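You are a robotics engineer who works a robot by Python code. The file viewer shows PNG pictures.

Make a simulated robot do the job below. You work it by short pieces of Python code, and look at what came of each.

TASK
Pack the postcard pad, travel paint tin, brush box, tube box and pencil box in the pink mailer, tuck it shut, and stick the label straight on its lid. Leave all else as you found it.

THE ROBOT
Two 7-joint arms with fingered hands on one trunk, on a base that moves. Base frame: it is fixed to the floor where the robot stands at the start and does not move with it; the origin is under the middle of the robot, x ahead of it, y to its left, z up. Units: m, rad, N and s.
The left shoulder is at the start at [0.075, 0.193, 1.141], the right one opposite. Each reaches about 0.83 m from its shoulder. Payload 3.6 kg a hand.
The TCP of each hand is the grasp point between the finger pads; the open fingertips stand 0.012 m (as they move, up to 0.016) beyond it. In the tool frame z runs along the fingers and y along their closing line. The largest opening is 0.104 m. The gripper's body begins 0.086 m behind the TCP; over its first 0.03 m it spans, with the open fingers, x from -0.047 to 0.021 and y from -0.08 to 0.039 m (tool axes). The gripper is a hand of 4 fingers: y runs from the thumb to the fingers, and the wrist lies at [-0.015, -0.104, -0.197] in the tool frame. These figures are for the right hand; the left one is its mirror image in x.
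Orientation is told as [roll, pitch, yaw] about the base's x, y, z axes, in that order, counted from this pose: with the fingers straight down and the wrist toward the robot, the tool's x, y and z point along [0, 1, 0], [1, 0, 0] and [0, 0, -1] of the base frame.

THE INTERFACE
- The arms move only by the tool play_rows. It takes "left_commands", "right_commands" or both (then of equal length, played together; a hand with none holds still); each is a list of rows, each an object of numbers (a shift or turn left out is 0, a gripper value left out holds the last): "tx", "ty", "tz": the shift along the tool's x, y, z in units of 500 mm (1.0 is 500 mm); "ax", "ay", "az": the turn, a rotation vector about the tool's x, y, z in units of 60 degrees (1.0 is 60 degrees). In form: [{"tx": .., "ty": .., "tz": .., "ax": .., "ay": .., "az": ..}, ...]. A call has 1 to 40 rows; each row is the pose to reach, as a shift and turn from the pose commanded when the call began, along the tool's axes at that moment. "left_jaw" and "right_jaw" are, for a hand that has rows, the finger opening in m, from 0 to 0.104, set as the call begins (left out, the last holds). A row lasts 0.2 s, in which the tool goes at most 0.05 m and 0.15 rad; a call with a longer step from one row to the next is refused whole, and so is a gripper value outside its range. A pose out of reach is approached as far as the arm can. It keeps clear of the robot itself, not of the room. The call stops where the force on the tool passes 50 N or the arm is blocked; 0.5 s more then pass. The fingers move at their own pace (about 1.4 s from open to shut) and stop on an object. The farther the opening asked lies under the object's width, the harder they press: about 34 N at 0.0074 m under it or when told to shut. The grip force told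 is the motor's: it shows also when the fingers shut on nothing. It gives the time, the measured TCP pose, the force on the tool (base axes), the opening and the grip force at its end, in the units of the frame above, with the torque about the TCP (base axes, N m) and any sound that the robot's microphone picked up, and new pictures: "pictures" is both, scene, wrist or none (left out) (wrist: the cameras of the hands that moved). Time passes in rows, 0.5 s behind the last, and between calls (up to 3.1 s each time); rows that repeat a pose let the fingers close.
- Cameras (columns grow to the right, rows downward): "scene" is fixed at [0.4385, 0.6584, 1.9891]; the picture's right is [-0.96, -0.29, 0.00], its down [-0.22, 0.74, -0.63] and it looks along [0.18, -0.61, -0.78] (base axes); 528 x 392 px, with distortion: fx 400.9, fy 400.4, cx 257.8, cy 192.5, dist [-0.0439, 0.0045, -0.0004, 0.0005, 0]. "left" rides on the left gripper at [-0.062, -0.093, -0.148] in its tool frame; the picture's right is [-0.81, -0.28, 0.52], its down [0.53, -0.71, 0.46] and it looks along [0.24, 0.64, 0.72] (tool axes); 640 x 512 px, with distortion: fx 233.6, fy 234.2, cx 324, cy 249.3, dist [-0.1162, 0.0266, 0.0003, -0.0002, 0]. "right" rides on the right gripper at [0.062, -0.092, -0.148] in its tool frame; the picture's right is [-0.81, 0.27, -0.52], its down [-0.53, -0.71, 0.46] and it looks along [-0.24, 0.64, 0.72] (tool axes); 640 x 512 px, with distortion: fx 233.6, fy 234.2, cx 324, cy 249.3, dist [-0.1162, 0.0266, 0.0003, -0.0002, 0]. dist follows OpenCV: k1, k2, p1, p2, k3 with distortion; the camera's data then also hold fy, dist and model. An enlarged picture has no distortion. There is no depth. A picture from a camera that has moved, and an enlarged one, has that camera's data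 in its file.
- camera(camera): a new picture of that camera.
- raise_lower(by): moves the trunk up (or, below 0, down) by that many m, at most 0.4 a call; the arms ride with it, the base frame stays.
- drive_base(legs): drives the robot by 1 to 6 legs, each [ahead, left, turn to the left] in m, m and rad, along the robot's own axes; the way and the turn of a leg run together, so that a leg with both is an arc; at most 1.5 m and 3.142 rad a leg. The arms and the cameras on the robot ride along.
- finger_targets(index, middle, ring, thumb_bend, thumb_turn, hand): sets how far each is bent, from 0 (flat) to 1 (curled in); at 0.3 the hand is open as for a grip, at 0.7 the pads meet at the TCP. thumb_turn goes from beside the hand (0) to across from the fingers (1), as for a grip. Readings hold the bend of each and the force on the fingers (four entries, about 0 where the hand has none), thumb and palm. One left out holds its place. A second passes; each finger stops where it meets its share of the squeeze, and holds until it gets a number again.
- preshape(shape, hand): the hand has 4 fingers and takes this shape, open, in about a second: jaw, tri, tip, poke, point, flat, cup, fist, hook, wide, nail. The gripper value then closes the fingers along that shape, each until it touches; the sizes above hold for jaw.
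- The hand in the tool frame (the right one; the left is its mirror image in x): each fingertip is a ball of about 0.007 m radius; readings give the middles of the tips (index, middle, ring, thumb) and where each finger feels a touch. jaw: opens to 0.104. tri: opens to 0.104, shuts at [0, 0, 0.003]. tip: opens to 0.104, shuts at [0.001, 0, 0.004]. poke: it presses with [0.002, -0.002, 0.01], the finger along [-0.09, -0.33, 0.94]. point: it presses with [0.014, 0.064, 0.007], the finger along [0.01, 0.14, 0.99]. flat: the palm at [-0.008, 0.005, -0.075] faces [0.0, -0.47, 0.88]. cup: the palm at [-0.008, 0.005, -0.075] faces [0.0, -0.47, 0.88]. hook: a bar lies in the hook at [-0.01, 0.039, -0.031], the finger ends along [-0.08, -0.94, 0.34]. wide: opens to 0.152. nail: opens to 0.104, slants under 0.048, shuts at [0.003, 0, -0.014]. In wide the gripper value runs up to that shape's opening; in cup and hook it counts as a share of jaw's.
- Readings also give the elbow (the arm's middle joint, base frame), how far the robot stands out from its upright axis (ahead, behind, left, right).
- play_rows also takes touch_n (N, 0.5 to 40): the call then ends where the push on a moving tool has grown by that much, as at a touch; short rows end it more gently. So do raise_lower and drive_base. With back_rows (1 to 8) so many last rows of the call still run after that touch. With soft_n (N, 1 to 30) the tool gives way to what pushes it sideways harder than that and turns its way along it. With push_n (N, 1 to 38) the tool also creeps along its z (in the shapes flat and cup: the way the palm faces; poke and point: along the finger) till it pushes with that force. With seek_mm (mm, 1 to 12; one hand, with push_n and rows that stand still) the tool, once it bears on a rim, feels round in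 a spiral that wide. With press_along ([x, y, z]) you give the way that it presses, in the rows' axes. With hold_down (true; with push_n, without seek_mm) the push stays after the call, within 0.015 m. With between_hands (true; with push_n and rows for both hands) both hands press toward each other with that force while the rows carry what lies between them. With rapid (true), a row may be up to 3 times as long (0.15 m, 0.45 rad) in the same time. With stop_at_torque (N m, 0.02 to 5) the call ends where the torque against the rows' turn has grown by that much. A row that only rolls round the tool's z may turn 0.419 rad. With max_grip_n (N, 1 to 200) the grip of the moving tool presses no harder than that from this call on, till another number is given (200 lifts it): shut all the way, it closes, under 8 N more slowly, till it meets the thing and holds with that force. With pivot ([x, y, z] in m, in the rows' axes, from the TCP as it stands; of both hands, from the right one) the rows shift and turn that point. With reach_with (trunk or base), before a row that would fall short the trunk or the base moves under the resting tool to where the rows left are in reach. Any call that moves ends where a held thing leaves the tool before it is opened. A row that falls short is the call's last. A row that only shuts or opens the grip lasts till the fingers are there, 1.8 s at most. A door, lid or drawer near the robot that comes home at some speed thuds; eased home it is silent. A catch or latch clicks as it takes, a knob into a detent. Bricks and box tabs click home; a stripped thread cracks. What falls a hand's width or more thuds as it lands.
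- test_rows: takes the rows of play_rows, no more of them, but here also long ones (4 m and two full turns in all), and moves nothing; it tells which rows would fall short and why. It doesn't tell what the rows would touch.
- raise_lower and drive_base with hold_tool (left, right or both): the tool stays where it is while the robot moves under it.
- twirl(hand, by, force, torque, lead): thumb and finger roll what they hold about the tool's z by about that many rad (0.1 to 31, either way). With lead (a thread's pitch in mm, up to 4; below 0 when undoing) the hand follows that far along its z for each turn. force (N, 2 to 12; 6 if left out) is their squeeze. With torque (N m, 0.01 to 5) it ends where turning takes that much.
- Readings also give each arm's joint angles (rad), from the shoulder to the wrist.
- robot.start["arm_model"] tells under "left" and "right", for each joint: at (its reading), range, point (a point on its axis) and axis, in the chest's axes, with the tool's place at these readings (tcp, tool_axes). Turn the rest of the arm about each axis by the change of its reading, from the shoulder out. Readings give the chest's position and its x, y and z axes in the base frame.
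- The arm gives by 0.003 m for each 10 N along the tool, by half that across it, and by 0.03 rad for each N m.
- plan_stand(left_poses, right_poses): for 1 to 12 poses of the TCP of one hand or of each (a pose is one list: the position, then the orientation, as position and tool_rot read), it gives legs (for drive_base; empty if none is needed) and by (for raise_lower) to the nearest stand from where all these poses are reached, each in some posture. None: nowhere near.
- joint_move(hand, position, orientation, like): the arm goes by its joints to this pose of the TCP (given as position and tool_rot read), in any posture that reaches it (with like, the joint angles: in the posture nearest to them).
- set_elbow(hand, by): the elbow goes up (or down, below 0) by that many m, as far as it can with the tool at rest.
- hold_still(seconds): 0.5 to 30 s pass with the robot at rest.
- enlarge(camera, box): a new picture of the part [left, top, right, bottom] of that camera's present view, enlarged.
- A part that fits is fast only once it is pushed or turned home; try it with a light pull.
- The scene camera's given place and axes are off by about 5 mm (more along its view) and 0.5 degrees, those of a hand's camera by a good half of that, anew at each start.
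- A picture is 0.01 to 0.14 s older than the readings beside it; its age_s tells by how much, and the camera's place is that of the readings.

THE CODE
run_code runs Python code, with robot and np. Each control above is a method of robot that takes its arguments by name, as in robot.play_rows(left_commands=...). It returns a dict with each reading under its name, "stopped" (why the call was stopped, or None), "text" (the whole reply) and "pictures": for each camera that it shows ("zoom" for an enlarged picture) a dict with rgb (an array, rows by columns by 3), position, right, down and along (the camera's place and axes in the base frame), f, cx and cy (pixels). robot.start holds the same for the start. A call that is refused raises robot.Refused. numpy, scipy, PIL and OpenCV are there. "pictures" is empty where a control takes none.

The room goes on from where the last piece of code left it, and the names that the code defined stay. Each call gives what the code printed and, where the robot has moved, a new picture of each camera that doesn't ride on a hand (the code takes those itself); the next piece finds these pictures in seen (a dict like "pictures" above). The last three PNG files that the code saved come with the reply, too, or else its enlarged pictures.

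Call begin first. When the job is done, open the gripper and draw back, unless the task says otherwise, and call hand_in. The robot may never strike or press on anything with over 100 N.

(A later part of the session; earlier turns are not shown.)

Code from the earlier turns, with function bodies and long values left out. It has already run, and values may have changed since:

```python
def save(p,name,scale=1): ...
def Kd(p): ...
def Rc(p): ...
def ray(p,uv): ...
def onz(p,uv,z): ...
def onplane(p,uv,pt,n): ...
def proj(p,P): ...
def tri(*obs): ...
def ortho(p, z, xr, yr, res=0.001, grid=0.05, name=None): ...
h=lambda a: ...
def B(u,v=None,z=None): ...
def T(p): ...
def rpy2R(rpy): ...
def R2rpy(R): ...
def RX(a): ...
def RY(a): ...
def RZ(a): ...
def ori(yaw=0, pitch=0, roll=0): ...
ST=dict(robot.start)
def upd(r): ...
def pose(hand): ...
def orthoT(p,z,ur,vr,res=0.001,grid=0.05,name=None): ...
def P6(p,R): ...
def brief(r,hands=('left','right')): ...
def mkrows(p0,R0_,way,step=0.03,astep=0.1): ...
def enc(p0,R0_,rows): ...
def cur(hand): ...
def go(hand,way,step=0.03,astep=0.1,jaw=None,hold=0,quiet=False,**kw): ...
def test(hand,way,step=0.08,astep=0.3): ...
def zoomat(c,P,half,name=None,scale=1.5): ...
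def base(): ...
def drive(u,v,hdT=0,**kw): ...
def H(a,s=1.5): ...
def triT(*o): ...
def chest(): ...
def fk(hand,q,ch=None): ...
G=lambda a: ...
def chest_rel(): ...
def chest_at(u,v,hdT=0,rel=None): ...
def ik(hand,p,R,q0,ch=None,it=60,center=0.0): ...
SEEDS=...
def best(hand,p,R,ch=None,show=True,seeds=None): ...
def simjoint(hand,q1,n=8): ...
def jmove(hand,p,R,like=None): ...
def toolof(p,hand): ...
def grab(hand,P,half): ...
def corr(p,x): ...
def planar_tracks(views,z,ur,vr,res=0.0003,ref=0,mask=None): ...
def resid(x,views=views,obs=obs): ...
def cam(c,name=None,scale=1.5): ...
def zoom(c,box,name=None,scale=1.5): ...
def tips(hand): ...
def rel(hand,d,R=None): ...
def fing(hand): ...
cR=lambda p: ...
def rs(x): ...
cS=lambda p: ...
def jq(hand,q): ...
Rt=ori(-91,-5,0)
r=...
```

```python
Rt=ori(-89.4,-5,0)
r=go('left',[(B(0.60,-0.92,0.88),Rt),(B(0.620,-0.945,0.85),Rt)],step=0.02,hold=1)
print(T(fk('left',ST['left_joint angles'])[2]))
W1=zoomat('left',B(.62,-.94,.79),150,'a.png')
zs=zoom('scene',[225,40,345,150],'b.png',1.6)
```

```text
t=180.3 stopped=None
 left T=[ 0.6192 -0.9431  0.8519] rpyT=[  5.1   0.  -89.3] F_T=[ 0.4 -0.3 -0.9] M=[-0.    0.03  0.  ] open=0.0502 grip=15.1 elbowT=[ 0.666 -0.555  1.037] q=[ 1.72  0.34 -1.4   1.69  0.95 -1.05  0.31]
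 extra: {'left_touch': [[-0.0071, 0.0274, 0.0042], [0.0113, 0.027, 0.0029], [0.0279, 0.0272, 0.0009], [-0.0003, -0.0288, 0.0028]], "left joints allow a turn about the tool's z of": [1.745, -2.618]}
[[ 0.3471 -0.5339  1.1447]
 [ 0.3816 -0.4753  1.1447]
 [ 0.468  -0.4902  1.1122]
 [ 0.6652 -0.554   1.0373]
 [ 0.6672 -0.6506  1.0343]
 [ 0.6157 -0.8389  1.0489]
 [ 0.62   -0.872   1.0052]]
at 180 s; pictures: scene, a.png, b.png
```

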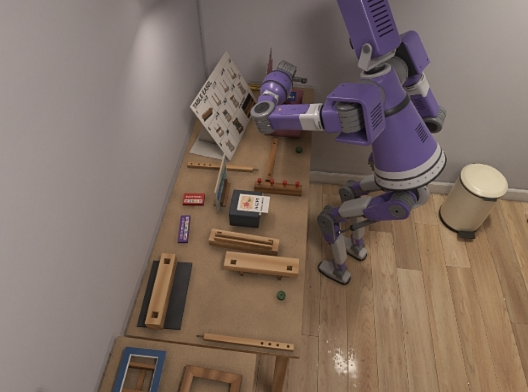

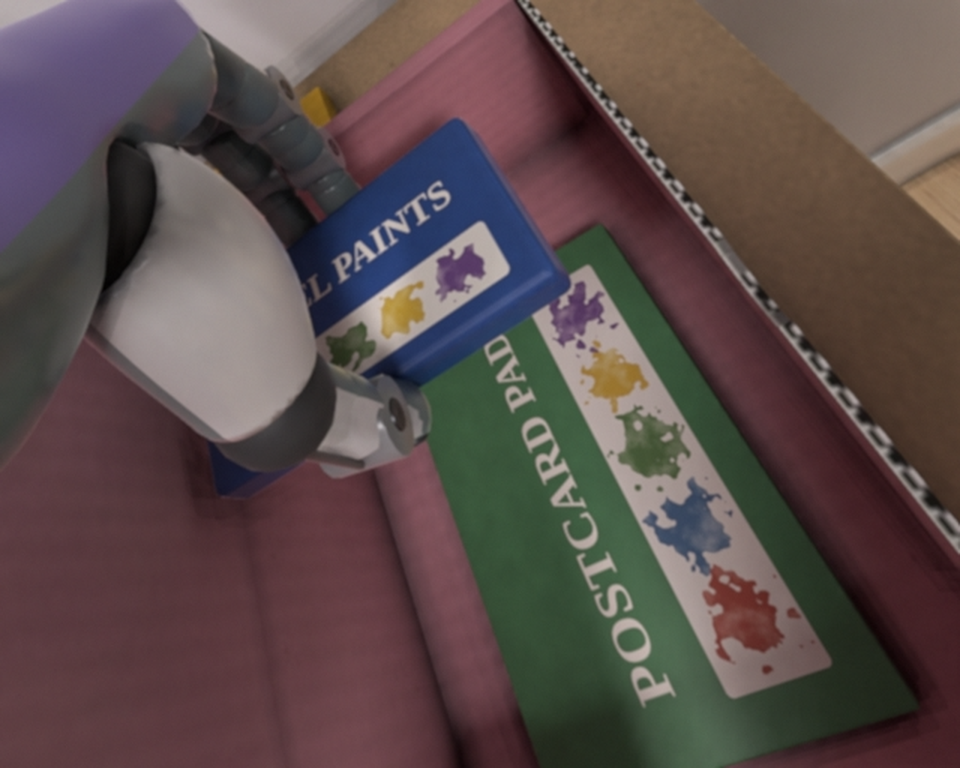

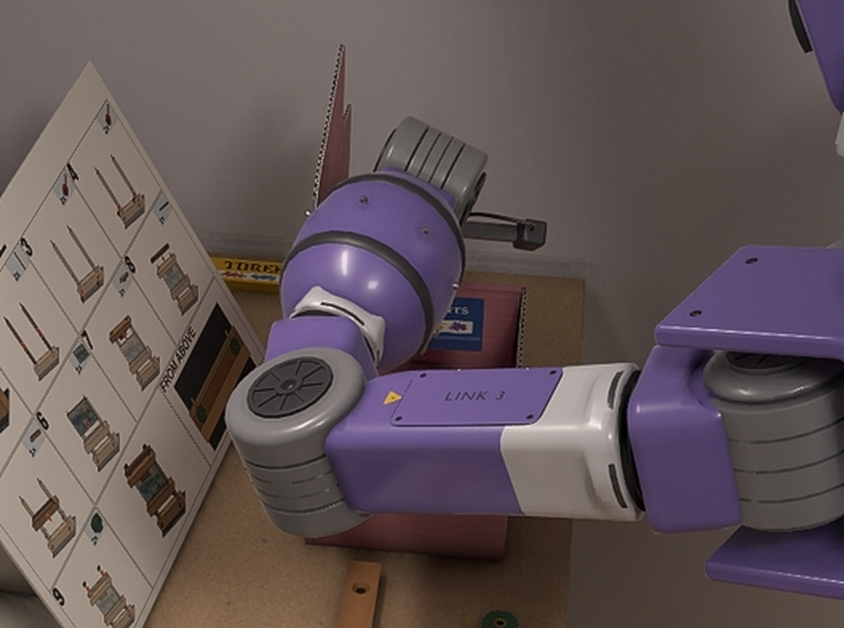

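```python
qn=ST['left_joint angles']
for st in [(0.217,-0.607,-30),(0.15,-0.62,-30),(0.12,-0.65,-30),(0.12,-0.68,-20),(0.10,-0.65,-35)]:
    print(st)
    for P in [(0.62,-0.945,0.765),(0.62,-0.858,0.765)]:
        q,e,m,pp=ik('left',B(P),Rt,qn,chest_at(*st)); print('   e %.3f m %.2f'%(e,m),q.round(2),'elbow',T(pp[3]).round(3),'bulge',T(pp[4]*0.55+pp[5]*0.45).round(3))
```

```text
(0.217, -0.607, -30)
   e 0.000 m 0.70 [ 1.58  0.3  -1.47  1.54  0.84 -0.89  0.27] elbow [ 0.646 -0.554  0.997] bulge [ 0.637 -0.735  0.971]
   e 0.000 m 0.66 [ 1.53  0.57 -1.48  1.85  0.78 -0.89  0.32] elbow [ 0.658 -0.469  0.999] bulge [ 0.642 -0.649  0.971]
(0.15, -0.62, -30)
   e 0.000 m 0.75 [ 1.62  0.35 -1.44  1.39  1.04 -0.8   0.02] elbow [ 0.588 -0.556  1.009] bulge [ 0.616 -0.734  0.976]
   e 0.000 m 0.82 [ 1.57  0.63 -1.45  1.69  1.   -0.8   0.07] elbow [ 0.598 -0.469  1.013] bulge [ 0.619 -0.647  0.977]
(0.12, -0.65, -30)
   e 0.000 m 0.84 [ 1.62  0.44 -1.43  1.39  1.13 -0.78 -0.09] elbow [ 0.566 -0.56   1.015] bulge [ 0.608 -0.734  0.978]
   e 0.000 m 0.84 [ 1.58  0.71 -1.44  1.67  1.12 -0.75 -0.07] elbow [ 0.569 -0.474  1.022] bulge [ 0.609 -0.648  0.981]
(0.12, -0.68, -20)
   e 0.000 m 0.67 [ 1.64  0.27 -1.47  1.3   1.2  -0.79 -0.22] elbow [ 0.539 -0.566  1.013] bulge [ 0.597 -0.735  0.977]
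   e 0.000 m 0.93 [ 1.61  0.55 -1.47  1.58  1.2  -0.77 -0.21] elbow [ 0.541 -0.479  1.017] bulge [ 0.598 -0.649  0.979]
(0.1, -0.65, -35)
   e 0.000 m 0.96 [ 1.62  0.56 -1.41  1.41  1.17 -0.76 -0.11] elbow [ 0.561 -0.562  1.02 ] bulge [ 0.606 -0.735  0.98 ]
   e 0.000 m 0.84 [ 1.57  0.83 -1.43  1.67  1.17 -0.71 -0.1 ] elbow [ 0.562 -0.478  1.032] bulge [ 0.606 -0.649  0.985]
at 180 s; pictures: none, as the robot has not moved
```

```python
r=go('left',(B(0.60,-0.945,0.87),Rt),quiet=True)
r=drive(0.12,-0.67,-25,hold_tool='left')
pp=fk('left',ST['left_joint angles'])[2]; print('bulge',T(pp[4]*0.55+pp[5]*0.45))
if T(pp[4]*0.55+pp[5]*0.45)[0]<0.61:
    r=go('left',(B(0.621,-0.945,0.845),Rt),step=0.01,quiet=True)
    r=go('left',(B(0.622,-0.945,0.780),Rt),step=0.005,touch_n=2.5)
    if not r['stopped']: r=go('left',(B(0.6235,-0.945,0.757),Rt),step=0.002,touch_n=2.5)
    fing('left')
W1=zoomat('left',B(.62,-.92,.76),150,'a.png')
zs=zoom('scene',[225,40,345,150],'b.png',1.6)
```

```text
t=185.1 stopped=None
 left T=[ 0.598  -0.9427  0.87  ] rpyT=[  4.9   0.1 -89.6] F_T=[-0.2 -0.2 -1.1] M=[ 0.    0.   -0.02] open=0.0493 grip=15.3 elbowT=[ 0.566 -0.549  1.051] q=[ 1.76  0.43 -1.34  1.61  1.18 -1.02 -0.  ]
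 right T=[ 0.0135 -0.9946  0.4585] rpyT=[-16.4  38.7 -24.1] F_T=[ 0.4  0.2 -0.4] M=[-0.01  0.02 -0.04] open=0.1030 grip=0.1 elbowT=[-0.094 -0.885  0.9  ] q=[-0.2   0.3  -0.    1.5   0.   -0.8   0.01]
 extra: {'left_touch': [[-0.0065, 0.0274, 0.0043], [0.0115, 0.0276, 0.0031], [0.028, 0.0259, 0.0022], [0.0005, -0.0286, 0.0029]]}
base T [ 0.1204 -0.6681] headingT -25.3 stands out [0.61, 0.266, 0.365, 0.376] chestT [ 0.171  -0.6911  1.153 ] tilt 28.8 travel [-0.376, 0.16]
bulge [ 0.5954 -0.7306  1.0594]
t=189.5 stopped=None
 left T=[ 0.6232 -0.9448  0.7797] rpyT=[  4.9   0.1 -89.5] F_T=[-0.5  0.1 -1.3] M=[-0.01  0.01  0.  ] open=0.0487 grip=15.1 elbowT=[ 0.55  -0.562  1.01 ] q=[ 1.62  0.37 -1.37  1.38  1.16 -0.86 -0.18]
 extra: {'left_touch': [[-0.0057, 0.0267, 0.0027], [0.0108, 0.0275, 0.0035], [0.027, 0.0266, 0.0025], [0.0003, -0.0289, 0.0027]], "left joints allow a turn about the tool's z of": [1.047, -2.618]}
t=192.2 stopped=stopped in row 11 (left hand): the force on the tool changed by as much as was asked; the commanded pose now lies on the row's line, as far along as the tool got
 left T=[ 0.6244 -0.9457  0.7645] rpyT=[  5.    0.1 -89.5] F_T=[-0.3  0.1  1.2] M=[ 0.02 -0.03  0.  ] open=0.0489 grip=14.6 elbowT=[ 0.545 -0.563  1.006] q=[ 1.59  0.36 -1.37  1.34  1.15 -0.83 -0.21]
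 extra: {'left_touch': [[-0.0056, 0.0273, 0.0041], [0.0114, 0.0269, 0.0047], [0.0275, 0.0259, 0.0014], [-0.0013, -0.0297, 0.0033]], "left joints allow a turn about the tool's z of": [1.047, -2.443], 'stopped in row 11 (left hand)': "the force on the tool changed by as much as was asked; the commanded pose now lies on the row's line, as far along as the tool got"}
 tips [[0.6195, -0.9777, 0.7603], [0.6353, -0.9779, 0.7621], [0.6531, -0.9762, 0.7656], [0.6236, -0.9119, 0.7621]] ff [8.5, 3.5, 2.7, 0.0, 14.7, 0.1] bend [0.51, 0.51, 0.52, 0.51, 1.0]
at 192 s; pictures: scene, a.png, b.png
```

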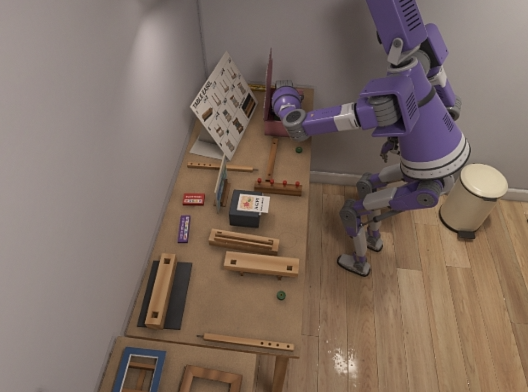

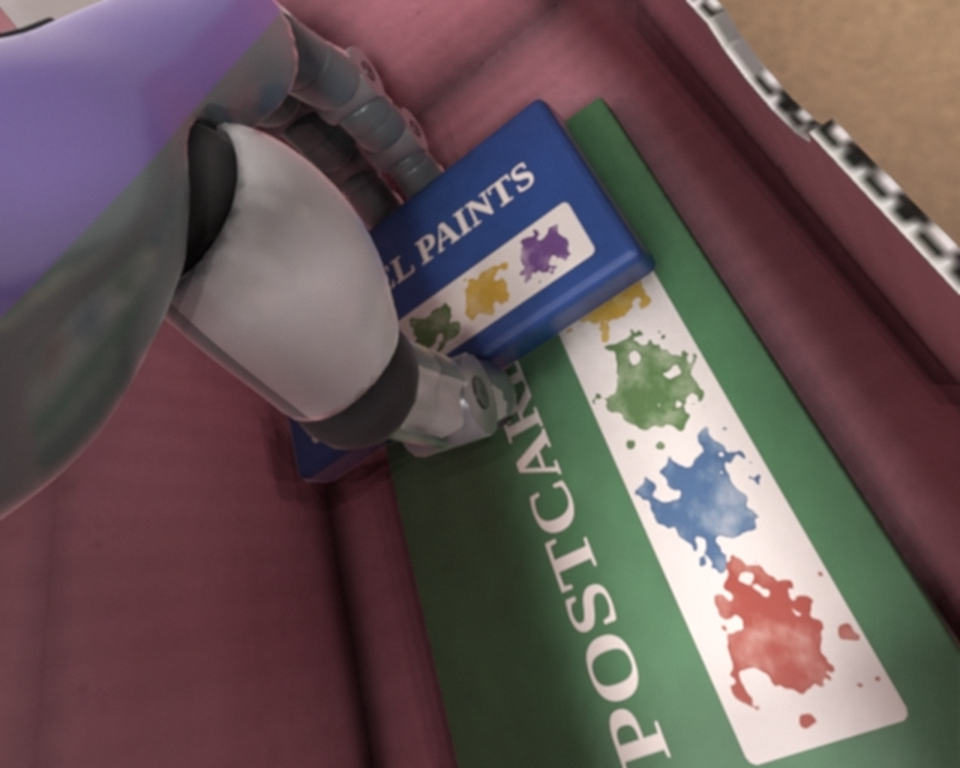

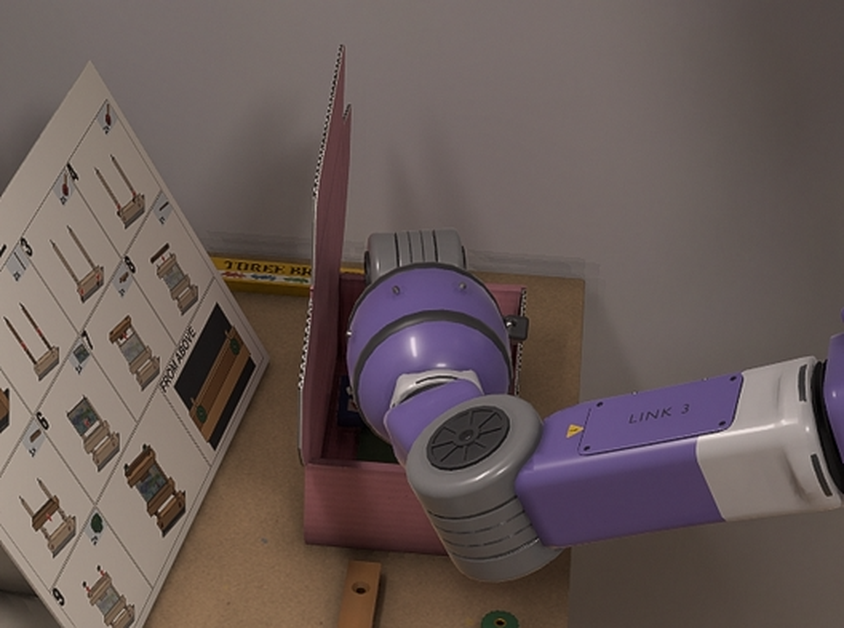

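```python
r=go('left',rel('left',(0,0,0.0005)),jaw=0.066,hold=4,quiet=True)
r=go('left',rel('left',(-0.002,0,0.03)),step=0.006,quiet=True)
r=go('left',[(B(0.60,-0.94,0.88),Rt),(B(0.56,-0.95,0.90),ori(-45,-10))],step=0.02)
W1=cam('left','a.png')
for st in [(0.12,-0.668,-25),(0.2,-0.72,-35),(0.25,-0.75,-40),(0.2,-0.72,-50),(0.15,-0.75,-50)]:
    print(st)
    for P,R in [((0.665,-1.12,0.752),ori(-90,-22)),((0.56,-1.115,0.752),ori(-90,0)),((0.48,-1.115,0.752),ori(-90,-22)),((0.65,-0.90,0.78),ori(0,0))]:
        q,e,m,pp=best('left',B(P),R,chest_at(*st),seeds=[SEEDS[2],SEEDS[0]])
```

```text
t=198.9 stopped=None
 left T=[ 0.5589 -0.9473  0.9001] rpyT=[  7.   -7.2 -45.5] F_T=[-0.7  0.   0.1] M=[ 0.03  0.   -0.01] open=0.0683 grip=0.1 elbowT=[ 0.552 -0.594  1.025] q=[ 1.69  0.28 -1.33  1.91  0.48 -1.58  1.06]
 extra: {"left joints allow a turn about the tool's z of": [3.142, -2.094]}
(0.12, -0.668, -25)
  err 0.060 margin 0.14 q=[ 1.71 -0.26 -1.79  0.44  1.38 -0.5  -0.39] elbowT=[ 0.468 -0.737  1.026] wristT=[ 0.594 -0.974  0.918]
  err 0.003 margin 0.00 q=[ 1.69 -0.4  -1.43  0.29  1.54 -0.73 -0.62] elbowT=[ 0.438 -0.767  1.037] wristT=[ 0.573 -1.007  0.95 ]
  err 0.000 margin 0.14 q=[ 1.47 -0.26 -1.43  1.06  0.4  -0.95  0.2 ] elbowT=[ 0.442 -0.724  0.972] wristT=[ 0.42 -1.01  0.94]
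  err 0.000 margin 0.34 q=[ 1.38  0.18 -1.11  1.48  0.19 -1.66  1.41] elbowT=[ 0.503 -0.6    0.948] wristT=[ 0.546 -0.885  0.977]
(0.2, -0.72, -35)
  err 0.000 margin 0.57 q=[ 1.41  0.16 -1.18  1.3   0.46 -0.96  0.01] elbowT=[ 0.589 -0.727  0.953] wristT=[ 0.605 -1.016  0.94 ]
  err 0.000 margin 0.58 q=[ 1.39  0.18 -1.2   1.42  0.77 -1.    0.14] elbowT=[ 0.588 -0.721  0.947] wristT=[ 0.575 -1.011  0.949]
  err 0.000 margin 0.42 q=[ 1.26  0.02 -1.35  1.62  0.13 -1.3   0.37] elbowT=[ 0.533 -0.746  0.913] wristT=[ 0.42  -1.011  0.94 ]
  err 0.000 margin 0.26 q=[ 0.65 -0.09 -0.38  2.02 -0.57 -1.75  0.76] elbowT=[ 0.404 -0.675  0.838] wristT=[ 0.546 -0.885  0.977]
(0.25, -0.75, -40)
  err 0.000 margin 0.73 q=[ 1.27  0.33 -1.13  1.64  0.32 -1.12  0.16] elbowT=[ 0.644 -0.729  0.926] wristT=[ 0.605 -1.016  0.94 ]
  err 0.000 margin 0.73 q=[ 1.27  0.33 -1.17  1.73  0.6  -1.11  0.34] elbowT=[ 0.642 -0.73   0.924] wristT=[ 0.575 -1.011  0.949]
  err 0.000 margin 0.47 q=[ 1.08  0.07 -1.3   1.83 -0.04 -1.46  0.38] elbowT=[ 0.559 -0.764  0.88 ] wristT=[ 0.42  -1.011  0.94 ]
  err 0.000 margin 0.25 q=[ 0.42 -0.12 -0.34  2.26 -0.69 -1.74  0.71] elbowT=[ 0.397 -0.683  0.832] wristT=[ 0.546 -0.885  0.977]
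(0.2, -0.72, -50)
  err 0.000 margin 0.89 q=[ 1.25  0.49 -0.99  1.58  0.4  -1.05  0.11] elbowT=[ 0.623 -0.727  0.939] wristT=[ 0.605 -1.016  0.94 ]
  err 0.000 margin 0.83 q=[ 1.24  0.49 -1.02  1.68  0.69 -1.06  0.27] elbowT=[ 0.62  -0.725  0.935] wristT=[ 0.575 -1.011  0.949]
  err 0.000 margin 0.60 q=[ 1.15  0.27 -1.19  1.84  0.07 -1.4   0.43] elbowT=[ 0.561 -0.761  0.898] wristT=[ 0.42  -1.011  0.94 ]
  err 0.000 margin 0.27 q=[ 0.51 -0.08 -0.08  2.21 -0.59 -1.74  0.69] elbowT=[ 0.391 -0.689  0.83 ] wristT=[ 0.546 -0.885  0.977]
(0.15, -0.75, -50)
  err 0.000 margin 0.95 q=[ 1.23  0.6  -0.92  1.56  0.51 -0.97 -0.  ] elbowT=[ 0.586 -0.727  0.946] wristT=[ 0.605 -1.016  0.94 ]
  err 0.000 margin 0.83 q=[ 1.21  0.61 -0.94  1.68  0.8  -1.02  0.13] elbowT=[ 0.585 -0.721  0.943] wristT=[ 0.575 -1.011  0.949]
  err 0.000 margin 0.59 q=[ 1.12  0.43 -1.11  1.92  0.13 -1.34  0.37] elbowT=[ 0.538 -0.749  0.903] wristT=[ 0.42  -1.011  0.94 ]
  err 0.000 margin 0.29 q=[ 0.54  0.03  0.06  2.19 -0.43 -1.72  0.64] elbowT=[ 0.376 -0.702  0.83 ] wristT=[ 0.546 -0.885  0.977]
at 199 s; pictures: scene, a.png
```

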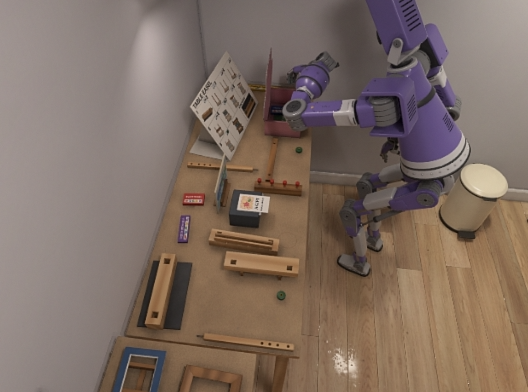

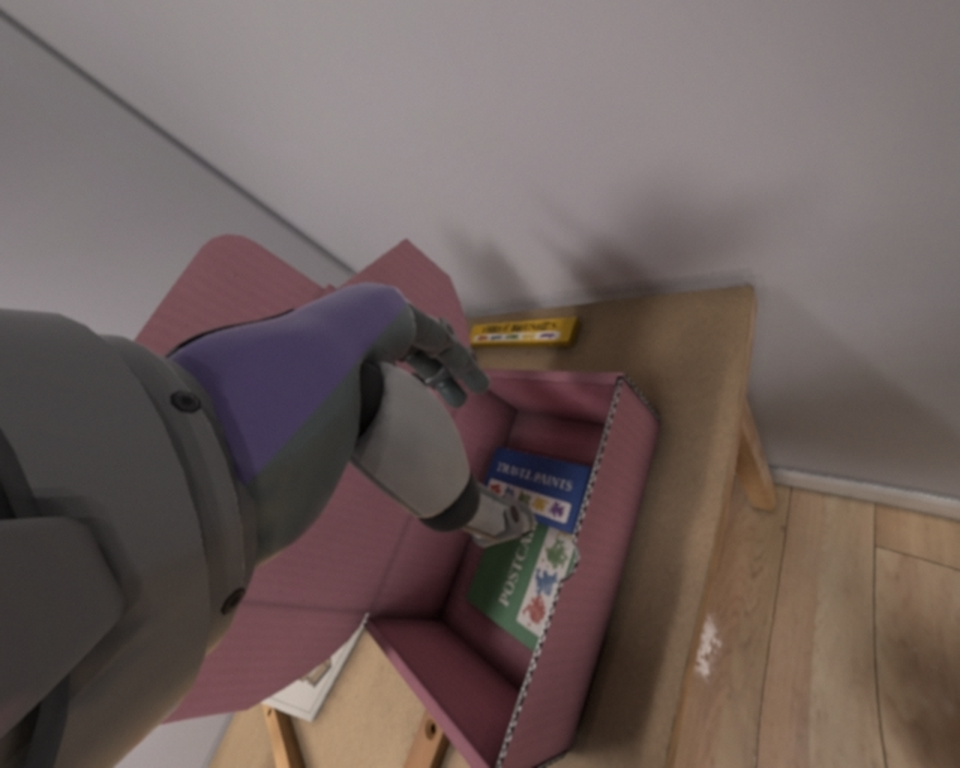

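```python
BZ=zoom('left',[300,160,400,260],'a.png',1.5)
BW=zoom('left',[440,160,560,370],'b.png',1.5)
orthoT(BZ,0.754,(0.6,0.92),(-1.2,-1.04),0.0004,0.02,'c.png');
```

```text
at 199 s; pictures: a.png, b.png, c.png
```

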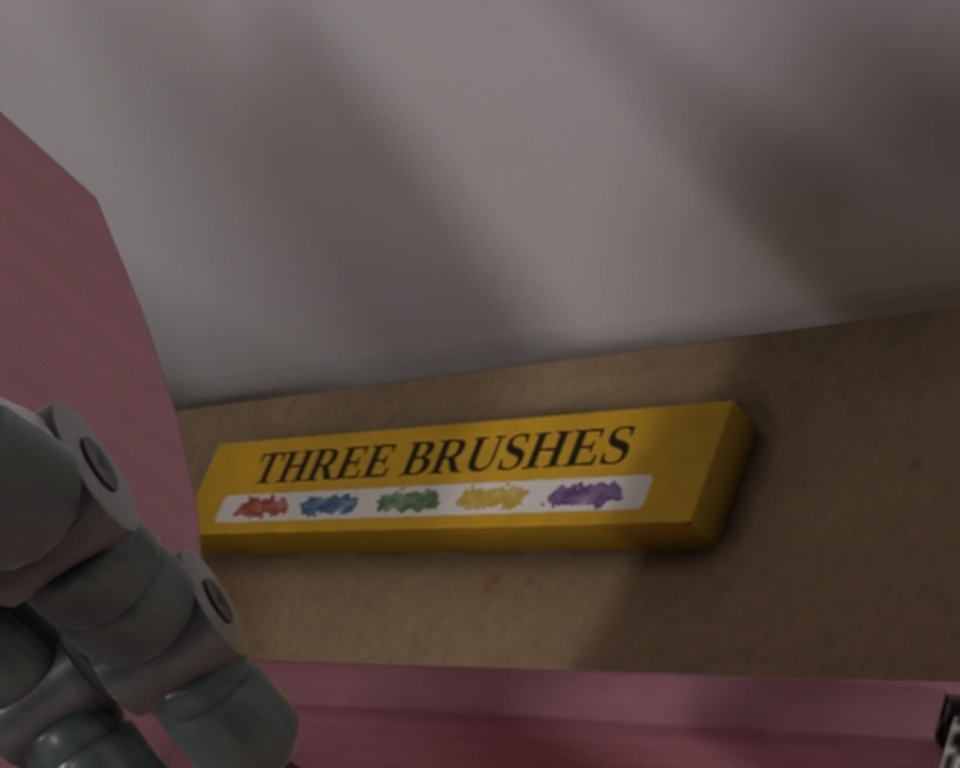

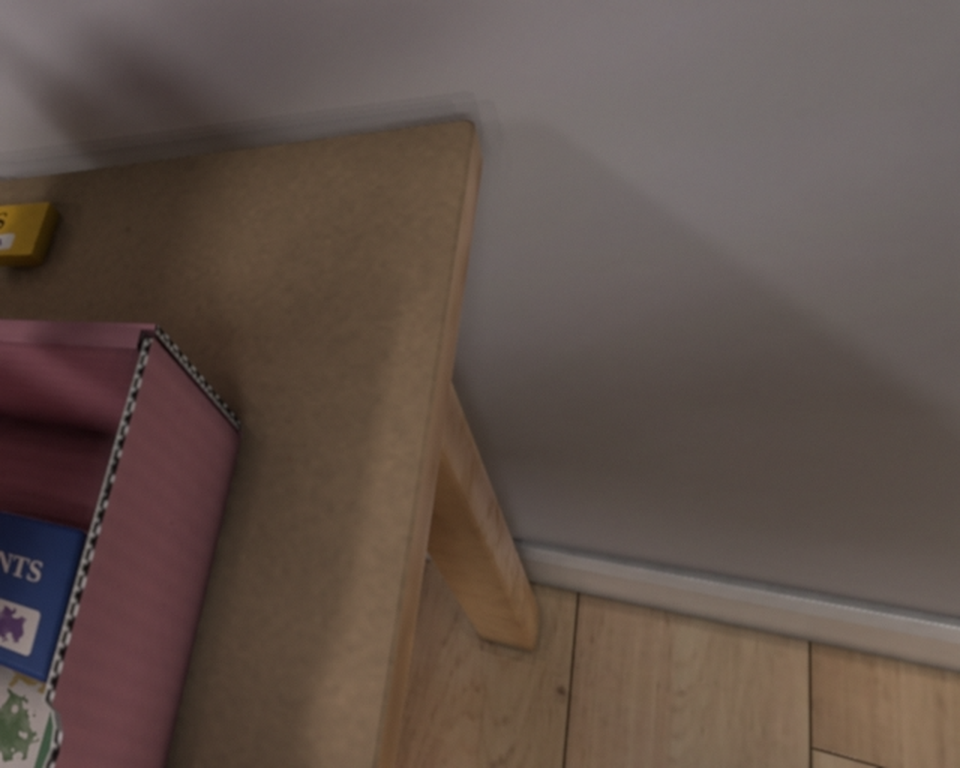

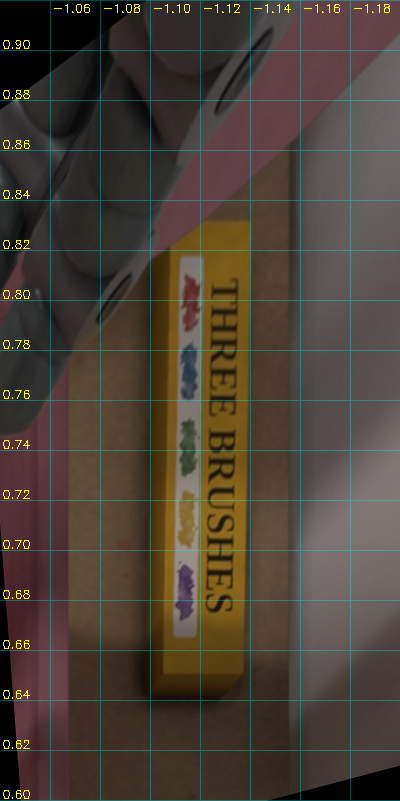

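```python
print('baseboard bottom',T(onz(BW,H((900,660)),0.0)),T(onz(BW,H((600,596)),0.0)),'table corner',T(onz(BW,H((472,122)),0.74)),'leg',T(onz(BW,H((532,650)),0.0)),T(onz(BW,H((480,638)),0.0)))
r=go('left',[(B(0.50,-0.84,0.96),ori(-80,-5))],jaw=0.066)
r=drive(0.16,-0.33,-22)
r=drive(0.335,-0.29,-22)
```

```text
baseboard bottom [ 0.3    -1.1778  0.    ] [ 0.4709 -1.178   0.    ] table corner [ 0.4823 -1.1656  0.74  ] leg [ 0.5148 -1.1109  0.    ] [ 0.5544 -1.1093  0.    ]
t=200.9 stopped=None
 left T=[ 0.499  -0.8389  0.9573] rpyT=[  5.2  -1.4 -80.1] F_T=[-0.1  0.  -0.1] M=[-0.04  0.03 -0.01] open=0.0683 grip=0.1 elbowT=[ 0.568 -0.47   1.064] q=[ 1.74  0.68 -1.16  2.32  1.05 -1.37  0.56]
 extra: {"left joints allow a turn about the tool's z of": [3.665, -2.094]}
t=204.9 stopped=None
 left T=[ 0.551  -0.4691  0.9564] rpyT=[  5.   -1.3 -76.7] F_T=[0.  0.8 0.5] M=[-0.01 -0.03 -0.01] open=0.0683 grip=0.1 elbowT=[ 0.598 -0.097  1.065] q=[ 1.74  0.68 -1.16  2.32  1.05 -1.37  0.56]
 right T=[ 0.0746 -0.6525  0.4593] rpyT=[-16.3  38.6 -20.7] F_T=[-0.3 -0.4 -0.1] M=[ 0.02 -0.03 -0.01] open=0.1030 grip=0.1 elbowT=[-0.036 -0.548  0.901] q=[-0.2   0.3  -0.    1.49  0.   -0.8   0.01]
base T [ 0.1638 -0.3216] headingT -21.7 stands out [0.481, 0.265, 0.439, 0.376] chestT [ 0.217  -0.3425  1.1539] tilt 29.2 travel [-0.378, 0.159]
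t=206.7 stopped=None
 left T=[ 0.7239 -0.4422  0.9559] rpyT=[  5.1  -1.3 -76.8] F_T=[0.4 0.  0. ] M=[0.   0.02 0.02] open=0.0683 grip=0.0 elbowT=[ 0.773 -0.069  1.066] q=[ 1.74  0.68 -1.16  2.32  1.05 -1.37  0.56]
 right T=[ 0.2469 -0.6248  0.4593] rpyT=[-16.5  38.7 -21.2] F_T=[ 0.   0.  -0.2] M=[-0.01 -0.03  0.01] open=0.1030 grip=0.0 elbowT=[ 0.138 -0.519  0.902] q=[-0.2   0.3  -0.    1.49  0.   -0.79  0.01]
base T [ 0.3372 -0.2883] headingT -22.0 stands out [0.481, 0.265, 0.439, 0.375] chestT [ 0.3897 -0.3136  1.1535] tilt 29.2 travel [-0.378, 0.159]
at 207 s; pictures: scene
```

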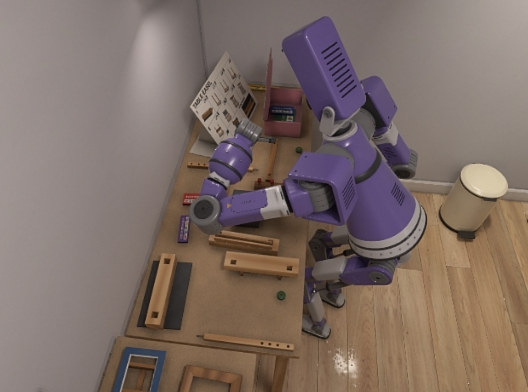

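```python
Rt=ori(-84,-4,0)
r=go('left',[(B(0.90,-0.27,0.94),Rt)],jaw=0.066,hold=1,quiet=True)
PZ=zoomat('left',B(.93,-.28,.755),110,'a.png')
orthoT(PZ,0.751,(0.86,1.0),(-0.42,-0.14),0.0003,0.02,'b.png');
r=go('left',[(B(0.921,-0.365,0.90),Rt),(B(0.9215,-0.3655,0.785),Rt)],step=0.02,hold=1); fing('left')
T2=zoomat('left',B(.92,-.36,.755),110,'c.png')
```

```text
t=211.8 stopped=None
 left T=[ 0.9226 -0.3681  0.7864] rpyT=[  4.1  -0.5 -84.1] F_T=[ 0.8  0.2 -1.1] M=[-0.01  0.02  0.01] open=0.0683 grip=0.0 elbowT=[ 0.741 -0.031  1.017] q=[ 1.46  0.78 -1.13  1.5   1.42 -0.9  -0.57]
 extra: {"left joints allow a turn about the tool's z of": [1.571, -2.269]}
 tips [[0.9203, -0.4087, 0.7831], [0.9383, -0.4068, 0.7832], [0.9545, -0.4062, 0.7873], [0.9178, -0.3262, 0.783]] ff [0.1, 0.0, 0.0, 0.1, 0.0, 0.1] bend [0.45, 0.45, 0.44, 0.43, 0.99]
at 212 s; pictures: scene, a.png, b.png, c.png
```

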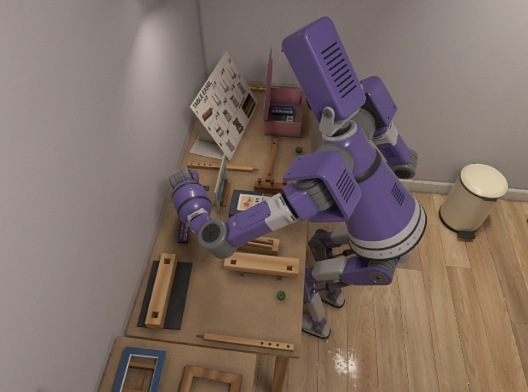

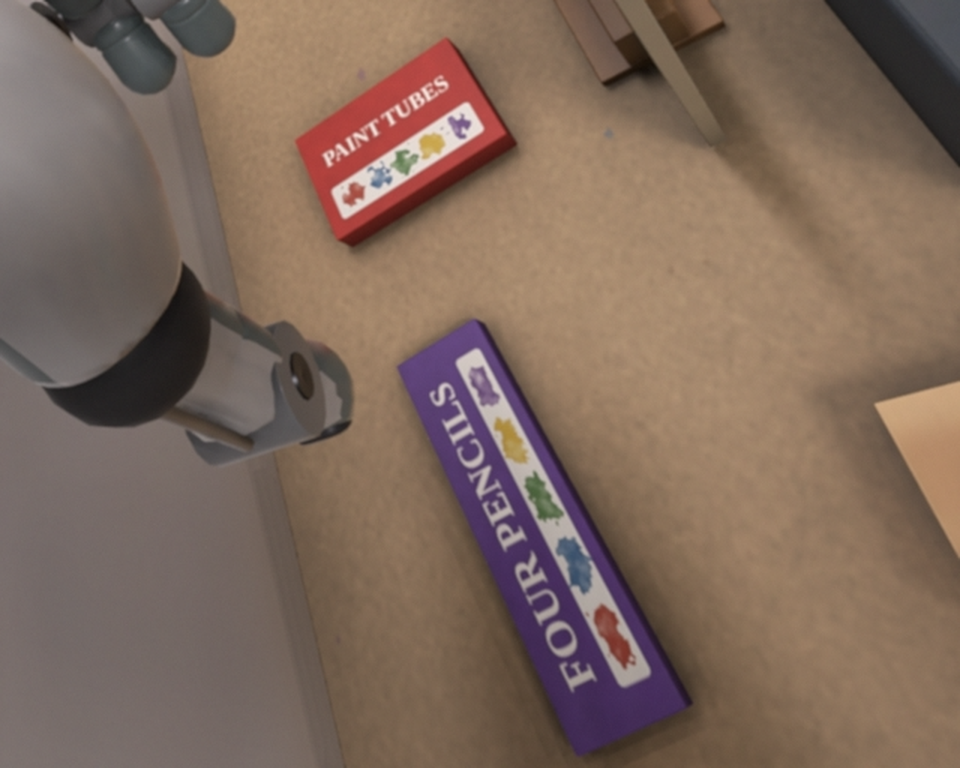

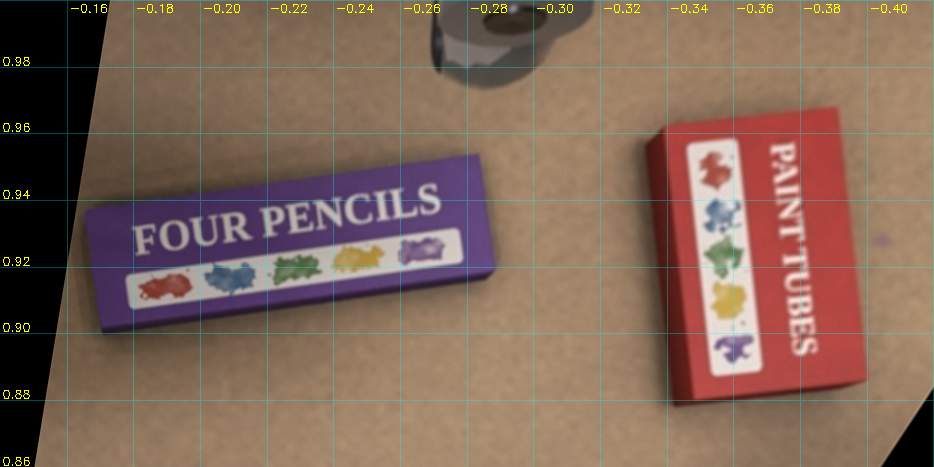

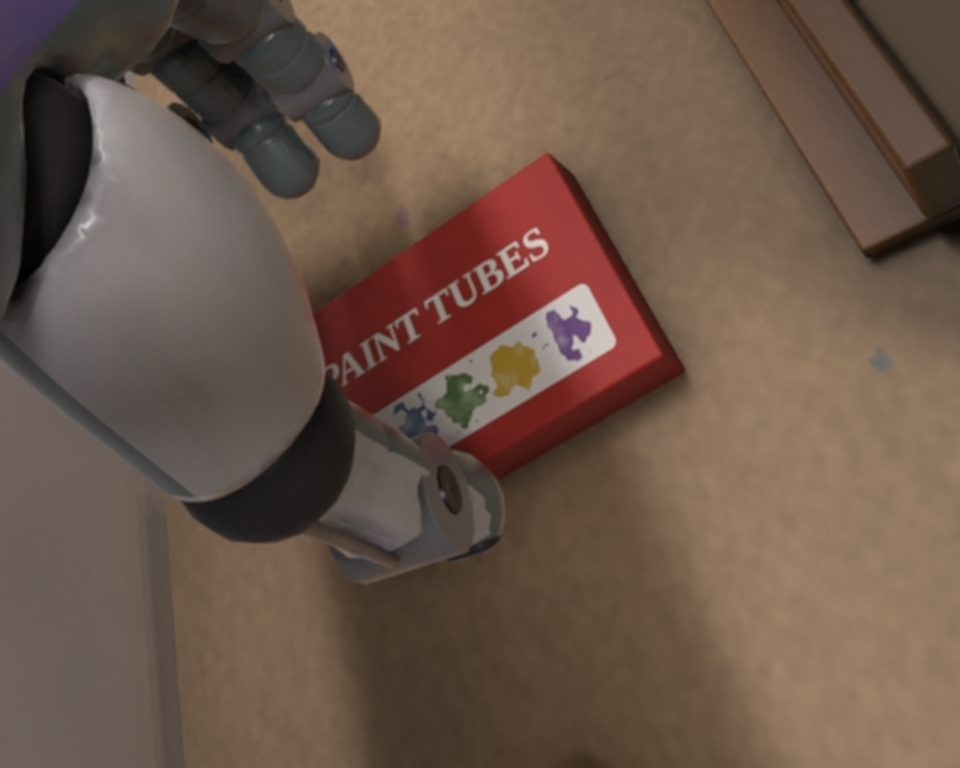

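```python
r=go('left',(B(0.9215,-0.3655,0.768),Rt),step=0.005,touch_n=2.5,quiet=True)
r=go('left',(B(0.9215,-0.3655,0.746),Rt),step=0.002,touch_n=2.5); fing('left')
ok=False
if pose('left')[0][2]<0.756:
    r=go('left',rel('left',(0,0,0.0007)),jaw=0.036,hold=6,max_grip_n=12,quiet=True); fing('left')
    r=go('left',rel('left',(0,0,0.025)),step=0.004,hold=3); fing('left')
    ok=not r['stopped'] and r['left_finger_force']>6
if ok:
    r=go('left',[(B(0.92,-0.365,0.93),Rt),(B(0.72,-0.44,0.95),ori(-80,-4))],step=0.025,quiet=True)
    r=drive(0.15,-0.34,-22); r=drive(0.12,-0.66,-25)
    W1=cam('left','a.png')
```

```text
t=215.8 stopped=stopped in row 11 (left hand): the force on the tool changed by as much as was asked; the commanded pose now lies on the row's line, as far along as the tool got
 left T=[ 0.9217 -0.3673  0.7521] rpyT=[  4.   -0.5 -84.1] F_T=[-1.1  0.4 -0.1] M=[0.01 0.04 0.02] open=0.0642 grip=0.0 elbowT=[ 0.738 -0.036  1.002] q=[ 1.43  0.76 -1.17  1.44  1.43 -0.83 -0.63]
 extra: {"left joints allow a turn about the tool's z of": [1.396, -3.491], 'stopped in row 11 (left hand)': "the force on the tool changed by as much as was asked; the commanded pose now lies on the row's line, as far along as the tool got"}
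 tips [[0.9194, -0.4079, 0.7488], [0.9374, -0.4061, 0.7489], [0.9536, -0.4055, 0.7529], [0.917, -0.3261, 0.7494]] ff [0.1, 0.1, 0.0, 0.0, 0.0, 0.0] bend [0.45, 0.45, 0.44, 0.46, 0.99]
 tips [[0.9191, -0.3991, 0.7483], [0.9355, -0.397, 0.749], [0.9533, -0.395, 0.7553], [0.9179, -0.3365, 0.7497]] ff [6.5, 3.3, 1.8, 0.0, 11.6, 0.0] bend [0.51, 0.52, 0.52, 0.52, 1.0]
t=220.0 stopped=None
 left T=[ 0.9221 -0.3667  0.7765] rpyT=[  4.   -0.5 -84.1] F_T=[ 0.   0.2 -0.5] M=[-0.03 -0.    0.  ] open=0.0466 grip=11.8 elbowT=[ 0.738 -0.032  1.014] q=[ 1.46  0.78 -1.16  1.49  1.42 -0.88 -0.58]
 extra: {'left_mean force': [-0.19, 0.26, -0.58], 'left_touch': [[-0.0064, 0.026, 0.0042], [0.0114, 0.0261, 0.0026], [0.0273, 0.0248, 0.0002], [-0.0001, -0.0255, 0.0025]], 'right_mean force': [0.24, 0.14, 0.28], "left joints allow a turn about the tool's z of": [1.396, -3.665]}
 tips [[0.9193, -0.3985, 0.7722], [0.9357, -0.3964, 0.773], [0.9535, -0.3944, 0.7792], [0.9181, -0.3359, 0.7737]] ff [6.5, 3.4, 1.9, 0.1, 11.9, 0.0] bend [0.51, 0.52, 0.52, 0.53, 1.0]
t=225.8 stopped=None
 left T=[ 0.5343 -0.4905  0.9493] rpyT=[  3.7  -0.4 -80.2] F_T=[0.9 0.5 0. ] M=[-0.   -0.01  0.  ] open=0.0461 grip=12.1 elbowT=[ 0.584 -0.119  1.063] q=[ 1.73  0.7  -1.17  2.3   1.1  -1.33  0.49]
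 right T=[ 0.0591 -0.6743  0.4586] rpyT=[-16.5  38.7 -21.3] F_T=[-0.4  0.1  0. ] M=[-0.01  0.    0.03] open=0.1030 grip=0.1 elbowT=[-0.051 -0.572  0.898] q=[-0.2   0.3  -0.    1.49  0.   -0.8   0.01]
 extra: {'left_touch': [[-0.0062, 0.0259, 0.0046], [0.0106, 0.0259, 0.0043], [0.0278, 0.0251, 0.0015], [0.0, -0.0263, 0.0033]]}
base T [ 0.1464 -0.3431] headingT -22.3 stands out [0.475, 0.265, 0.443, 0.376] chestT [ 0.2033 -0.3633  1.153 ] tilt 29.2 travel [-0.377, 0.16]
t=229.3 stopped=None
 left T=[ 0.4972 -0.8267  0.9495] rpyT=[  3.7  -0.5 -83.4] F_T=[-0.4  0.2 -0.2] M=[-0.    0.03  0.02] open=0.0465 grip=12.0 elbowT=[ 0.571 -0.455  1.06 ] q=[ 1.73  0.7  -1.17  2.3   1.1  -1.33  0.49]
 right T=[ 0.0123 -0.9825  0.4586] rpyT=[-16.3  38.6 -24.4] F_T=[ 0.4 -0.8 -0.2] M=[-0.02 -0.01  0.  ] open=0.1030 grip=0.2 elbowT=[-0.093 -0.868  0.899] q=[-0.2   0.3  -0.    1.49  0.   -0.8   0.01]
 extra: {'left_touch': [[-0.0051, 0.0259, 0.0036], [0.0111, 0.0263, 0.0038], [0.027, 0.0259, 0.0013], [0.0011, -0.026, 0.0031]]}
base T [ 0.124  -0.6556] headingT -25.5 stands out [0.474, 0.265, 0.443, 0.376] chestT [ 0.1757 -0.6799  1.152 ] tilt 28.8 travel [-0.377, 0.16]
at 229 s; pictures: scene, a.png
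```

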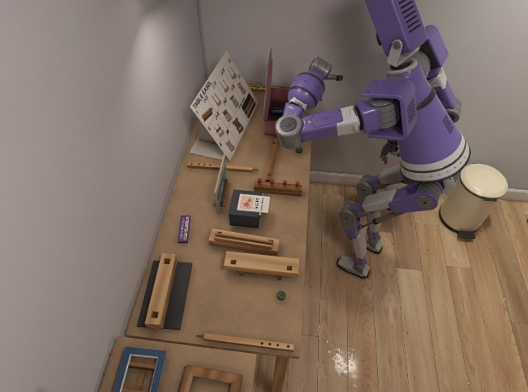

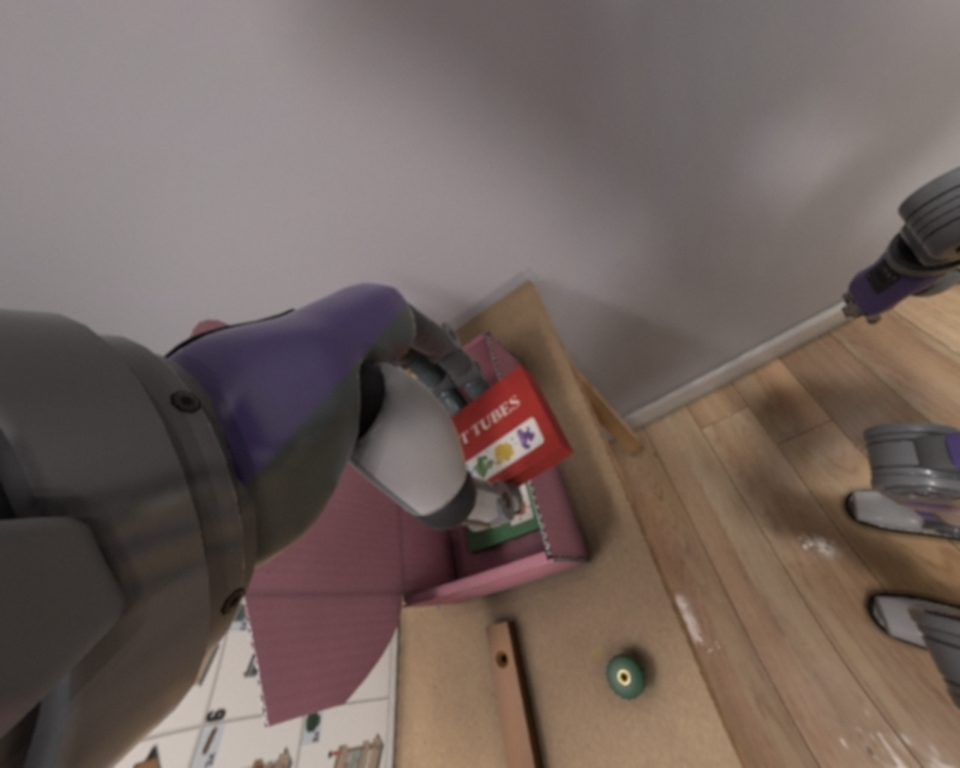

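```python
Rt=ori(-89.4,-4,0)
r=go('left',[(B(0.60,-0.862,0.89),Rt),(B(0.623,-0.862,0.85),Rt)],step=0.02,hold=1)
pp=fk('left',ST['left_joint angles'])[2]; print('bulge',T(pp[4]*0.55+pp[5]*0.45))
r=go('left',(B(0.624,-0.862,0.780),Rt),step=0.005,touch_n=2.5)
if not r['stopped']: r=go('left',(B(0.625,-0.862,0.757),Rt),step=0.002,touch_n=2.5)
fing('left')
W1=zoomat('left',B(.62,-.88,.76),150,'a.png')
if pose('left')[0][2]<0.768:
    r=go('left',rel('left',(0,0,0.0005)),jaw=0.060,hold=4,quiet=True)
    r=go('left',rel('left',(-0.002,0,0.03)),step=0.006,quiet=True)
    r=go('left',[(B(0.60,-0.87,0.88),Rt),(B(0.56,-0.95,0.92),ori(-75,-10))],step=0.02)
    W1=zoomat('left',B(.62,-.90,.76),130,'b.png')
```

```text
t=231.8 stopped=None
 left T=[ 0.6225 -0.8619  0.8485] rpyT=[  4.2   0.1 -89.4] F_T=[ 0.3 -0.7 -0.3] M=[ 0.02 -0.02  0.02] open=0.0466 grip=11.8 elbowT=[ 0.56  -0.476  1.03 ] q=[ 1.62  0.62 -1.23  1.72  1.21 -1.02 -0.13]
 extra: {'left_touch': [[-0.0062, 0.0255, 0.0044], [0.0117, 0.0264, 0.0031], [0.0267, 0.025, 0.0006], [-0.0001, -0.0254, 0.0034]], "left joints allow a turn about the tool's z of": [2.618, -1.745]}
bulge [ 0.6111 -0.6513  1.0355]
t=235.2 stopped=None
 left T=[ 0.6243 -0.86    0.7789] rpyT=[  4.2   0.1 -89.3] F_T=[ 0.3 -0.2 -0.2] M=[ 0.03 -0.02  0.01] open=0.0464 grip=12.3 elbowT=[ 0.547 -0.477  1.   ] q=[ 1.51  0.59 -1.26  1.61  1.14 -0.9  -0.2 ]
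 extra: {'left_touch': [[-0.0056, 0.0263, 0.0036], [0.0106, 0.0263, 0.0036], [0.0282, 0.0244, 0.001], [0.001, -0.0262, 0.0031]], "left joints allow a turn about the tool's z of": [1.745, -2.094]}
t=237.8 stopped=stopped in row 11 (left hand): the force on the tool changed by as much as was asked; the commanded pose now lies on the row's line, as far along as the tool got
 left T=[ 0.6259 -0.8616  0.7638] rpyT=[  4.2   0.1 -89.3] F_T=[-0.1 -0.5 -0.3] M=[-0.01  0.04 -0.02] open=0.0464 grip=11.9 elbowT=[ 0.546 -0.482  0.991] q=[ 1.48  0.58 -1.27  1.57  1.13 -0.87 -0.23]
 extra: {'left_touch': [[-0.0071, 0.0268, 0.005], [0.012, 0.0257, 0.004], [0.0278, 0.025, 0.0008], [0.0016, -0.026, 0.0021]], "left joints allow a turn about the tool's z of": [1.571, -2.793], 'stopped in row 11 (left hand)': "the force on the tool changed by as much as was asked; the commanded pose now lies on the row's line, as far along as the tool got"}
 tips [[0.6203, -0.8929, 0.7592], [0.6367, -0.8923, 0.76], [0.6543, -0.8927, 0.7659], [0.627, -0.8307, 0.761]] ff [7.3, 3.3, 1.7, 0.0, 11.4, 0.1] bend [0.52, 0.52, 0.52, 0.53, 1.0]
t=243.7 stopped=None
 left T=[ 0.5573 -0.9511  0.9203] rpyT=[  9.2  -2.7 -75. ] F_T=[ 0.4 -0.3 -0.5] M=[ 0.01 -0.01  0.01] open=0.0599 grip=0.1 elbowT=[ 0.562 -0.571  1.041] q=[ 1.72  0.33 -1.24  1.84  0.8  -1.32  0.48]
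 extra: {"left joints allow a turn about the tool's z of": [2.269, -2.443]}
at 244 s; pictures: scene, a.png, b.png
```

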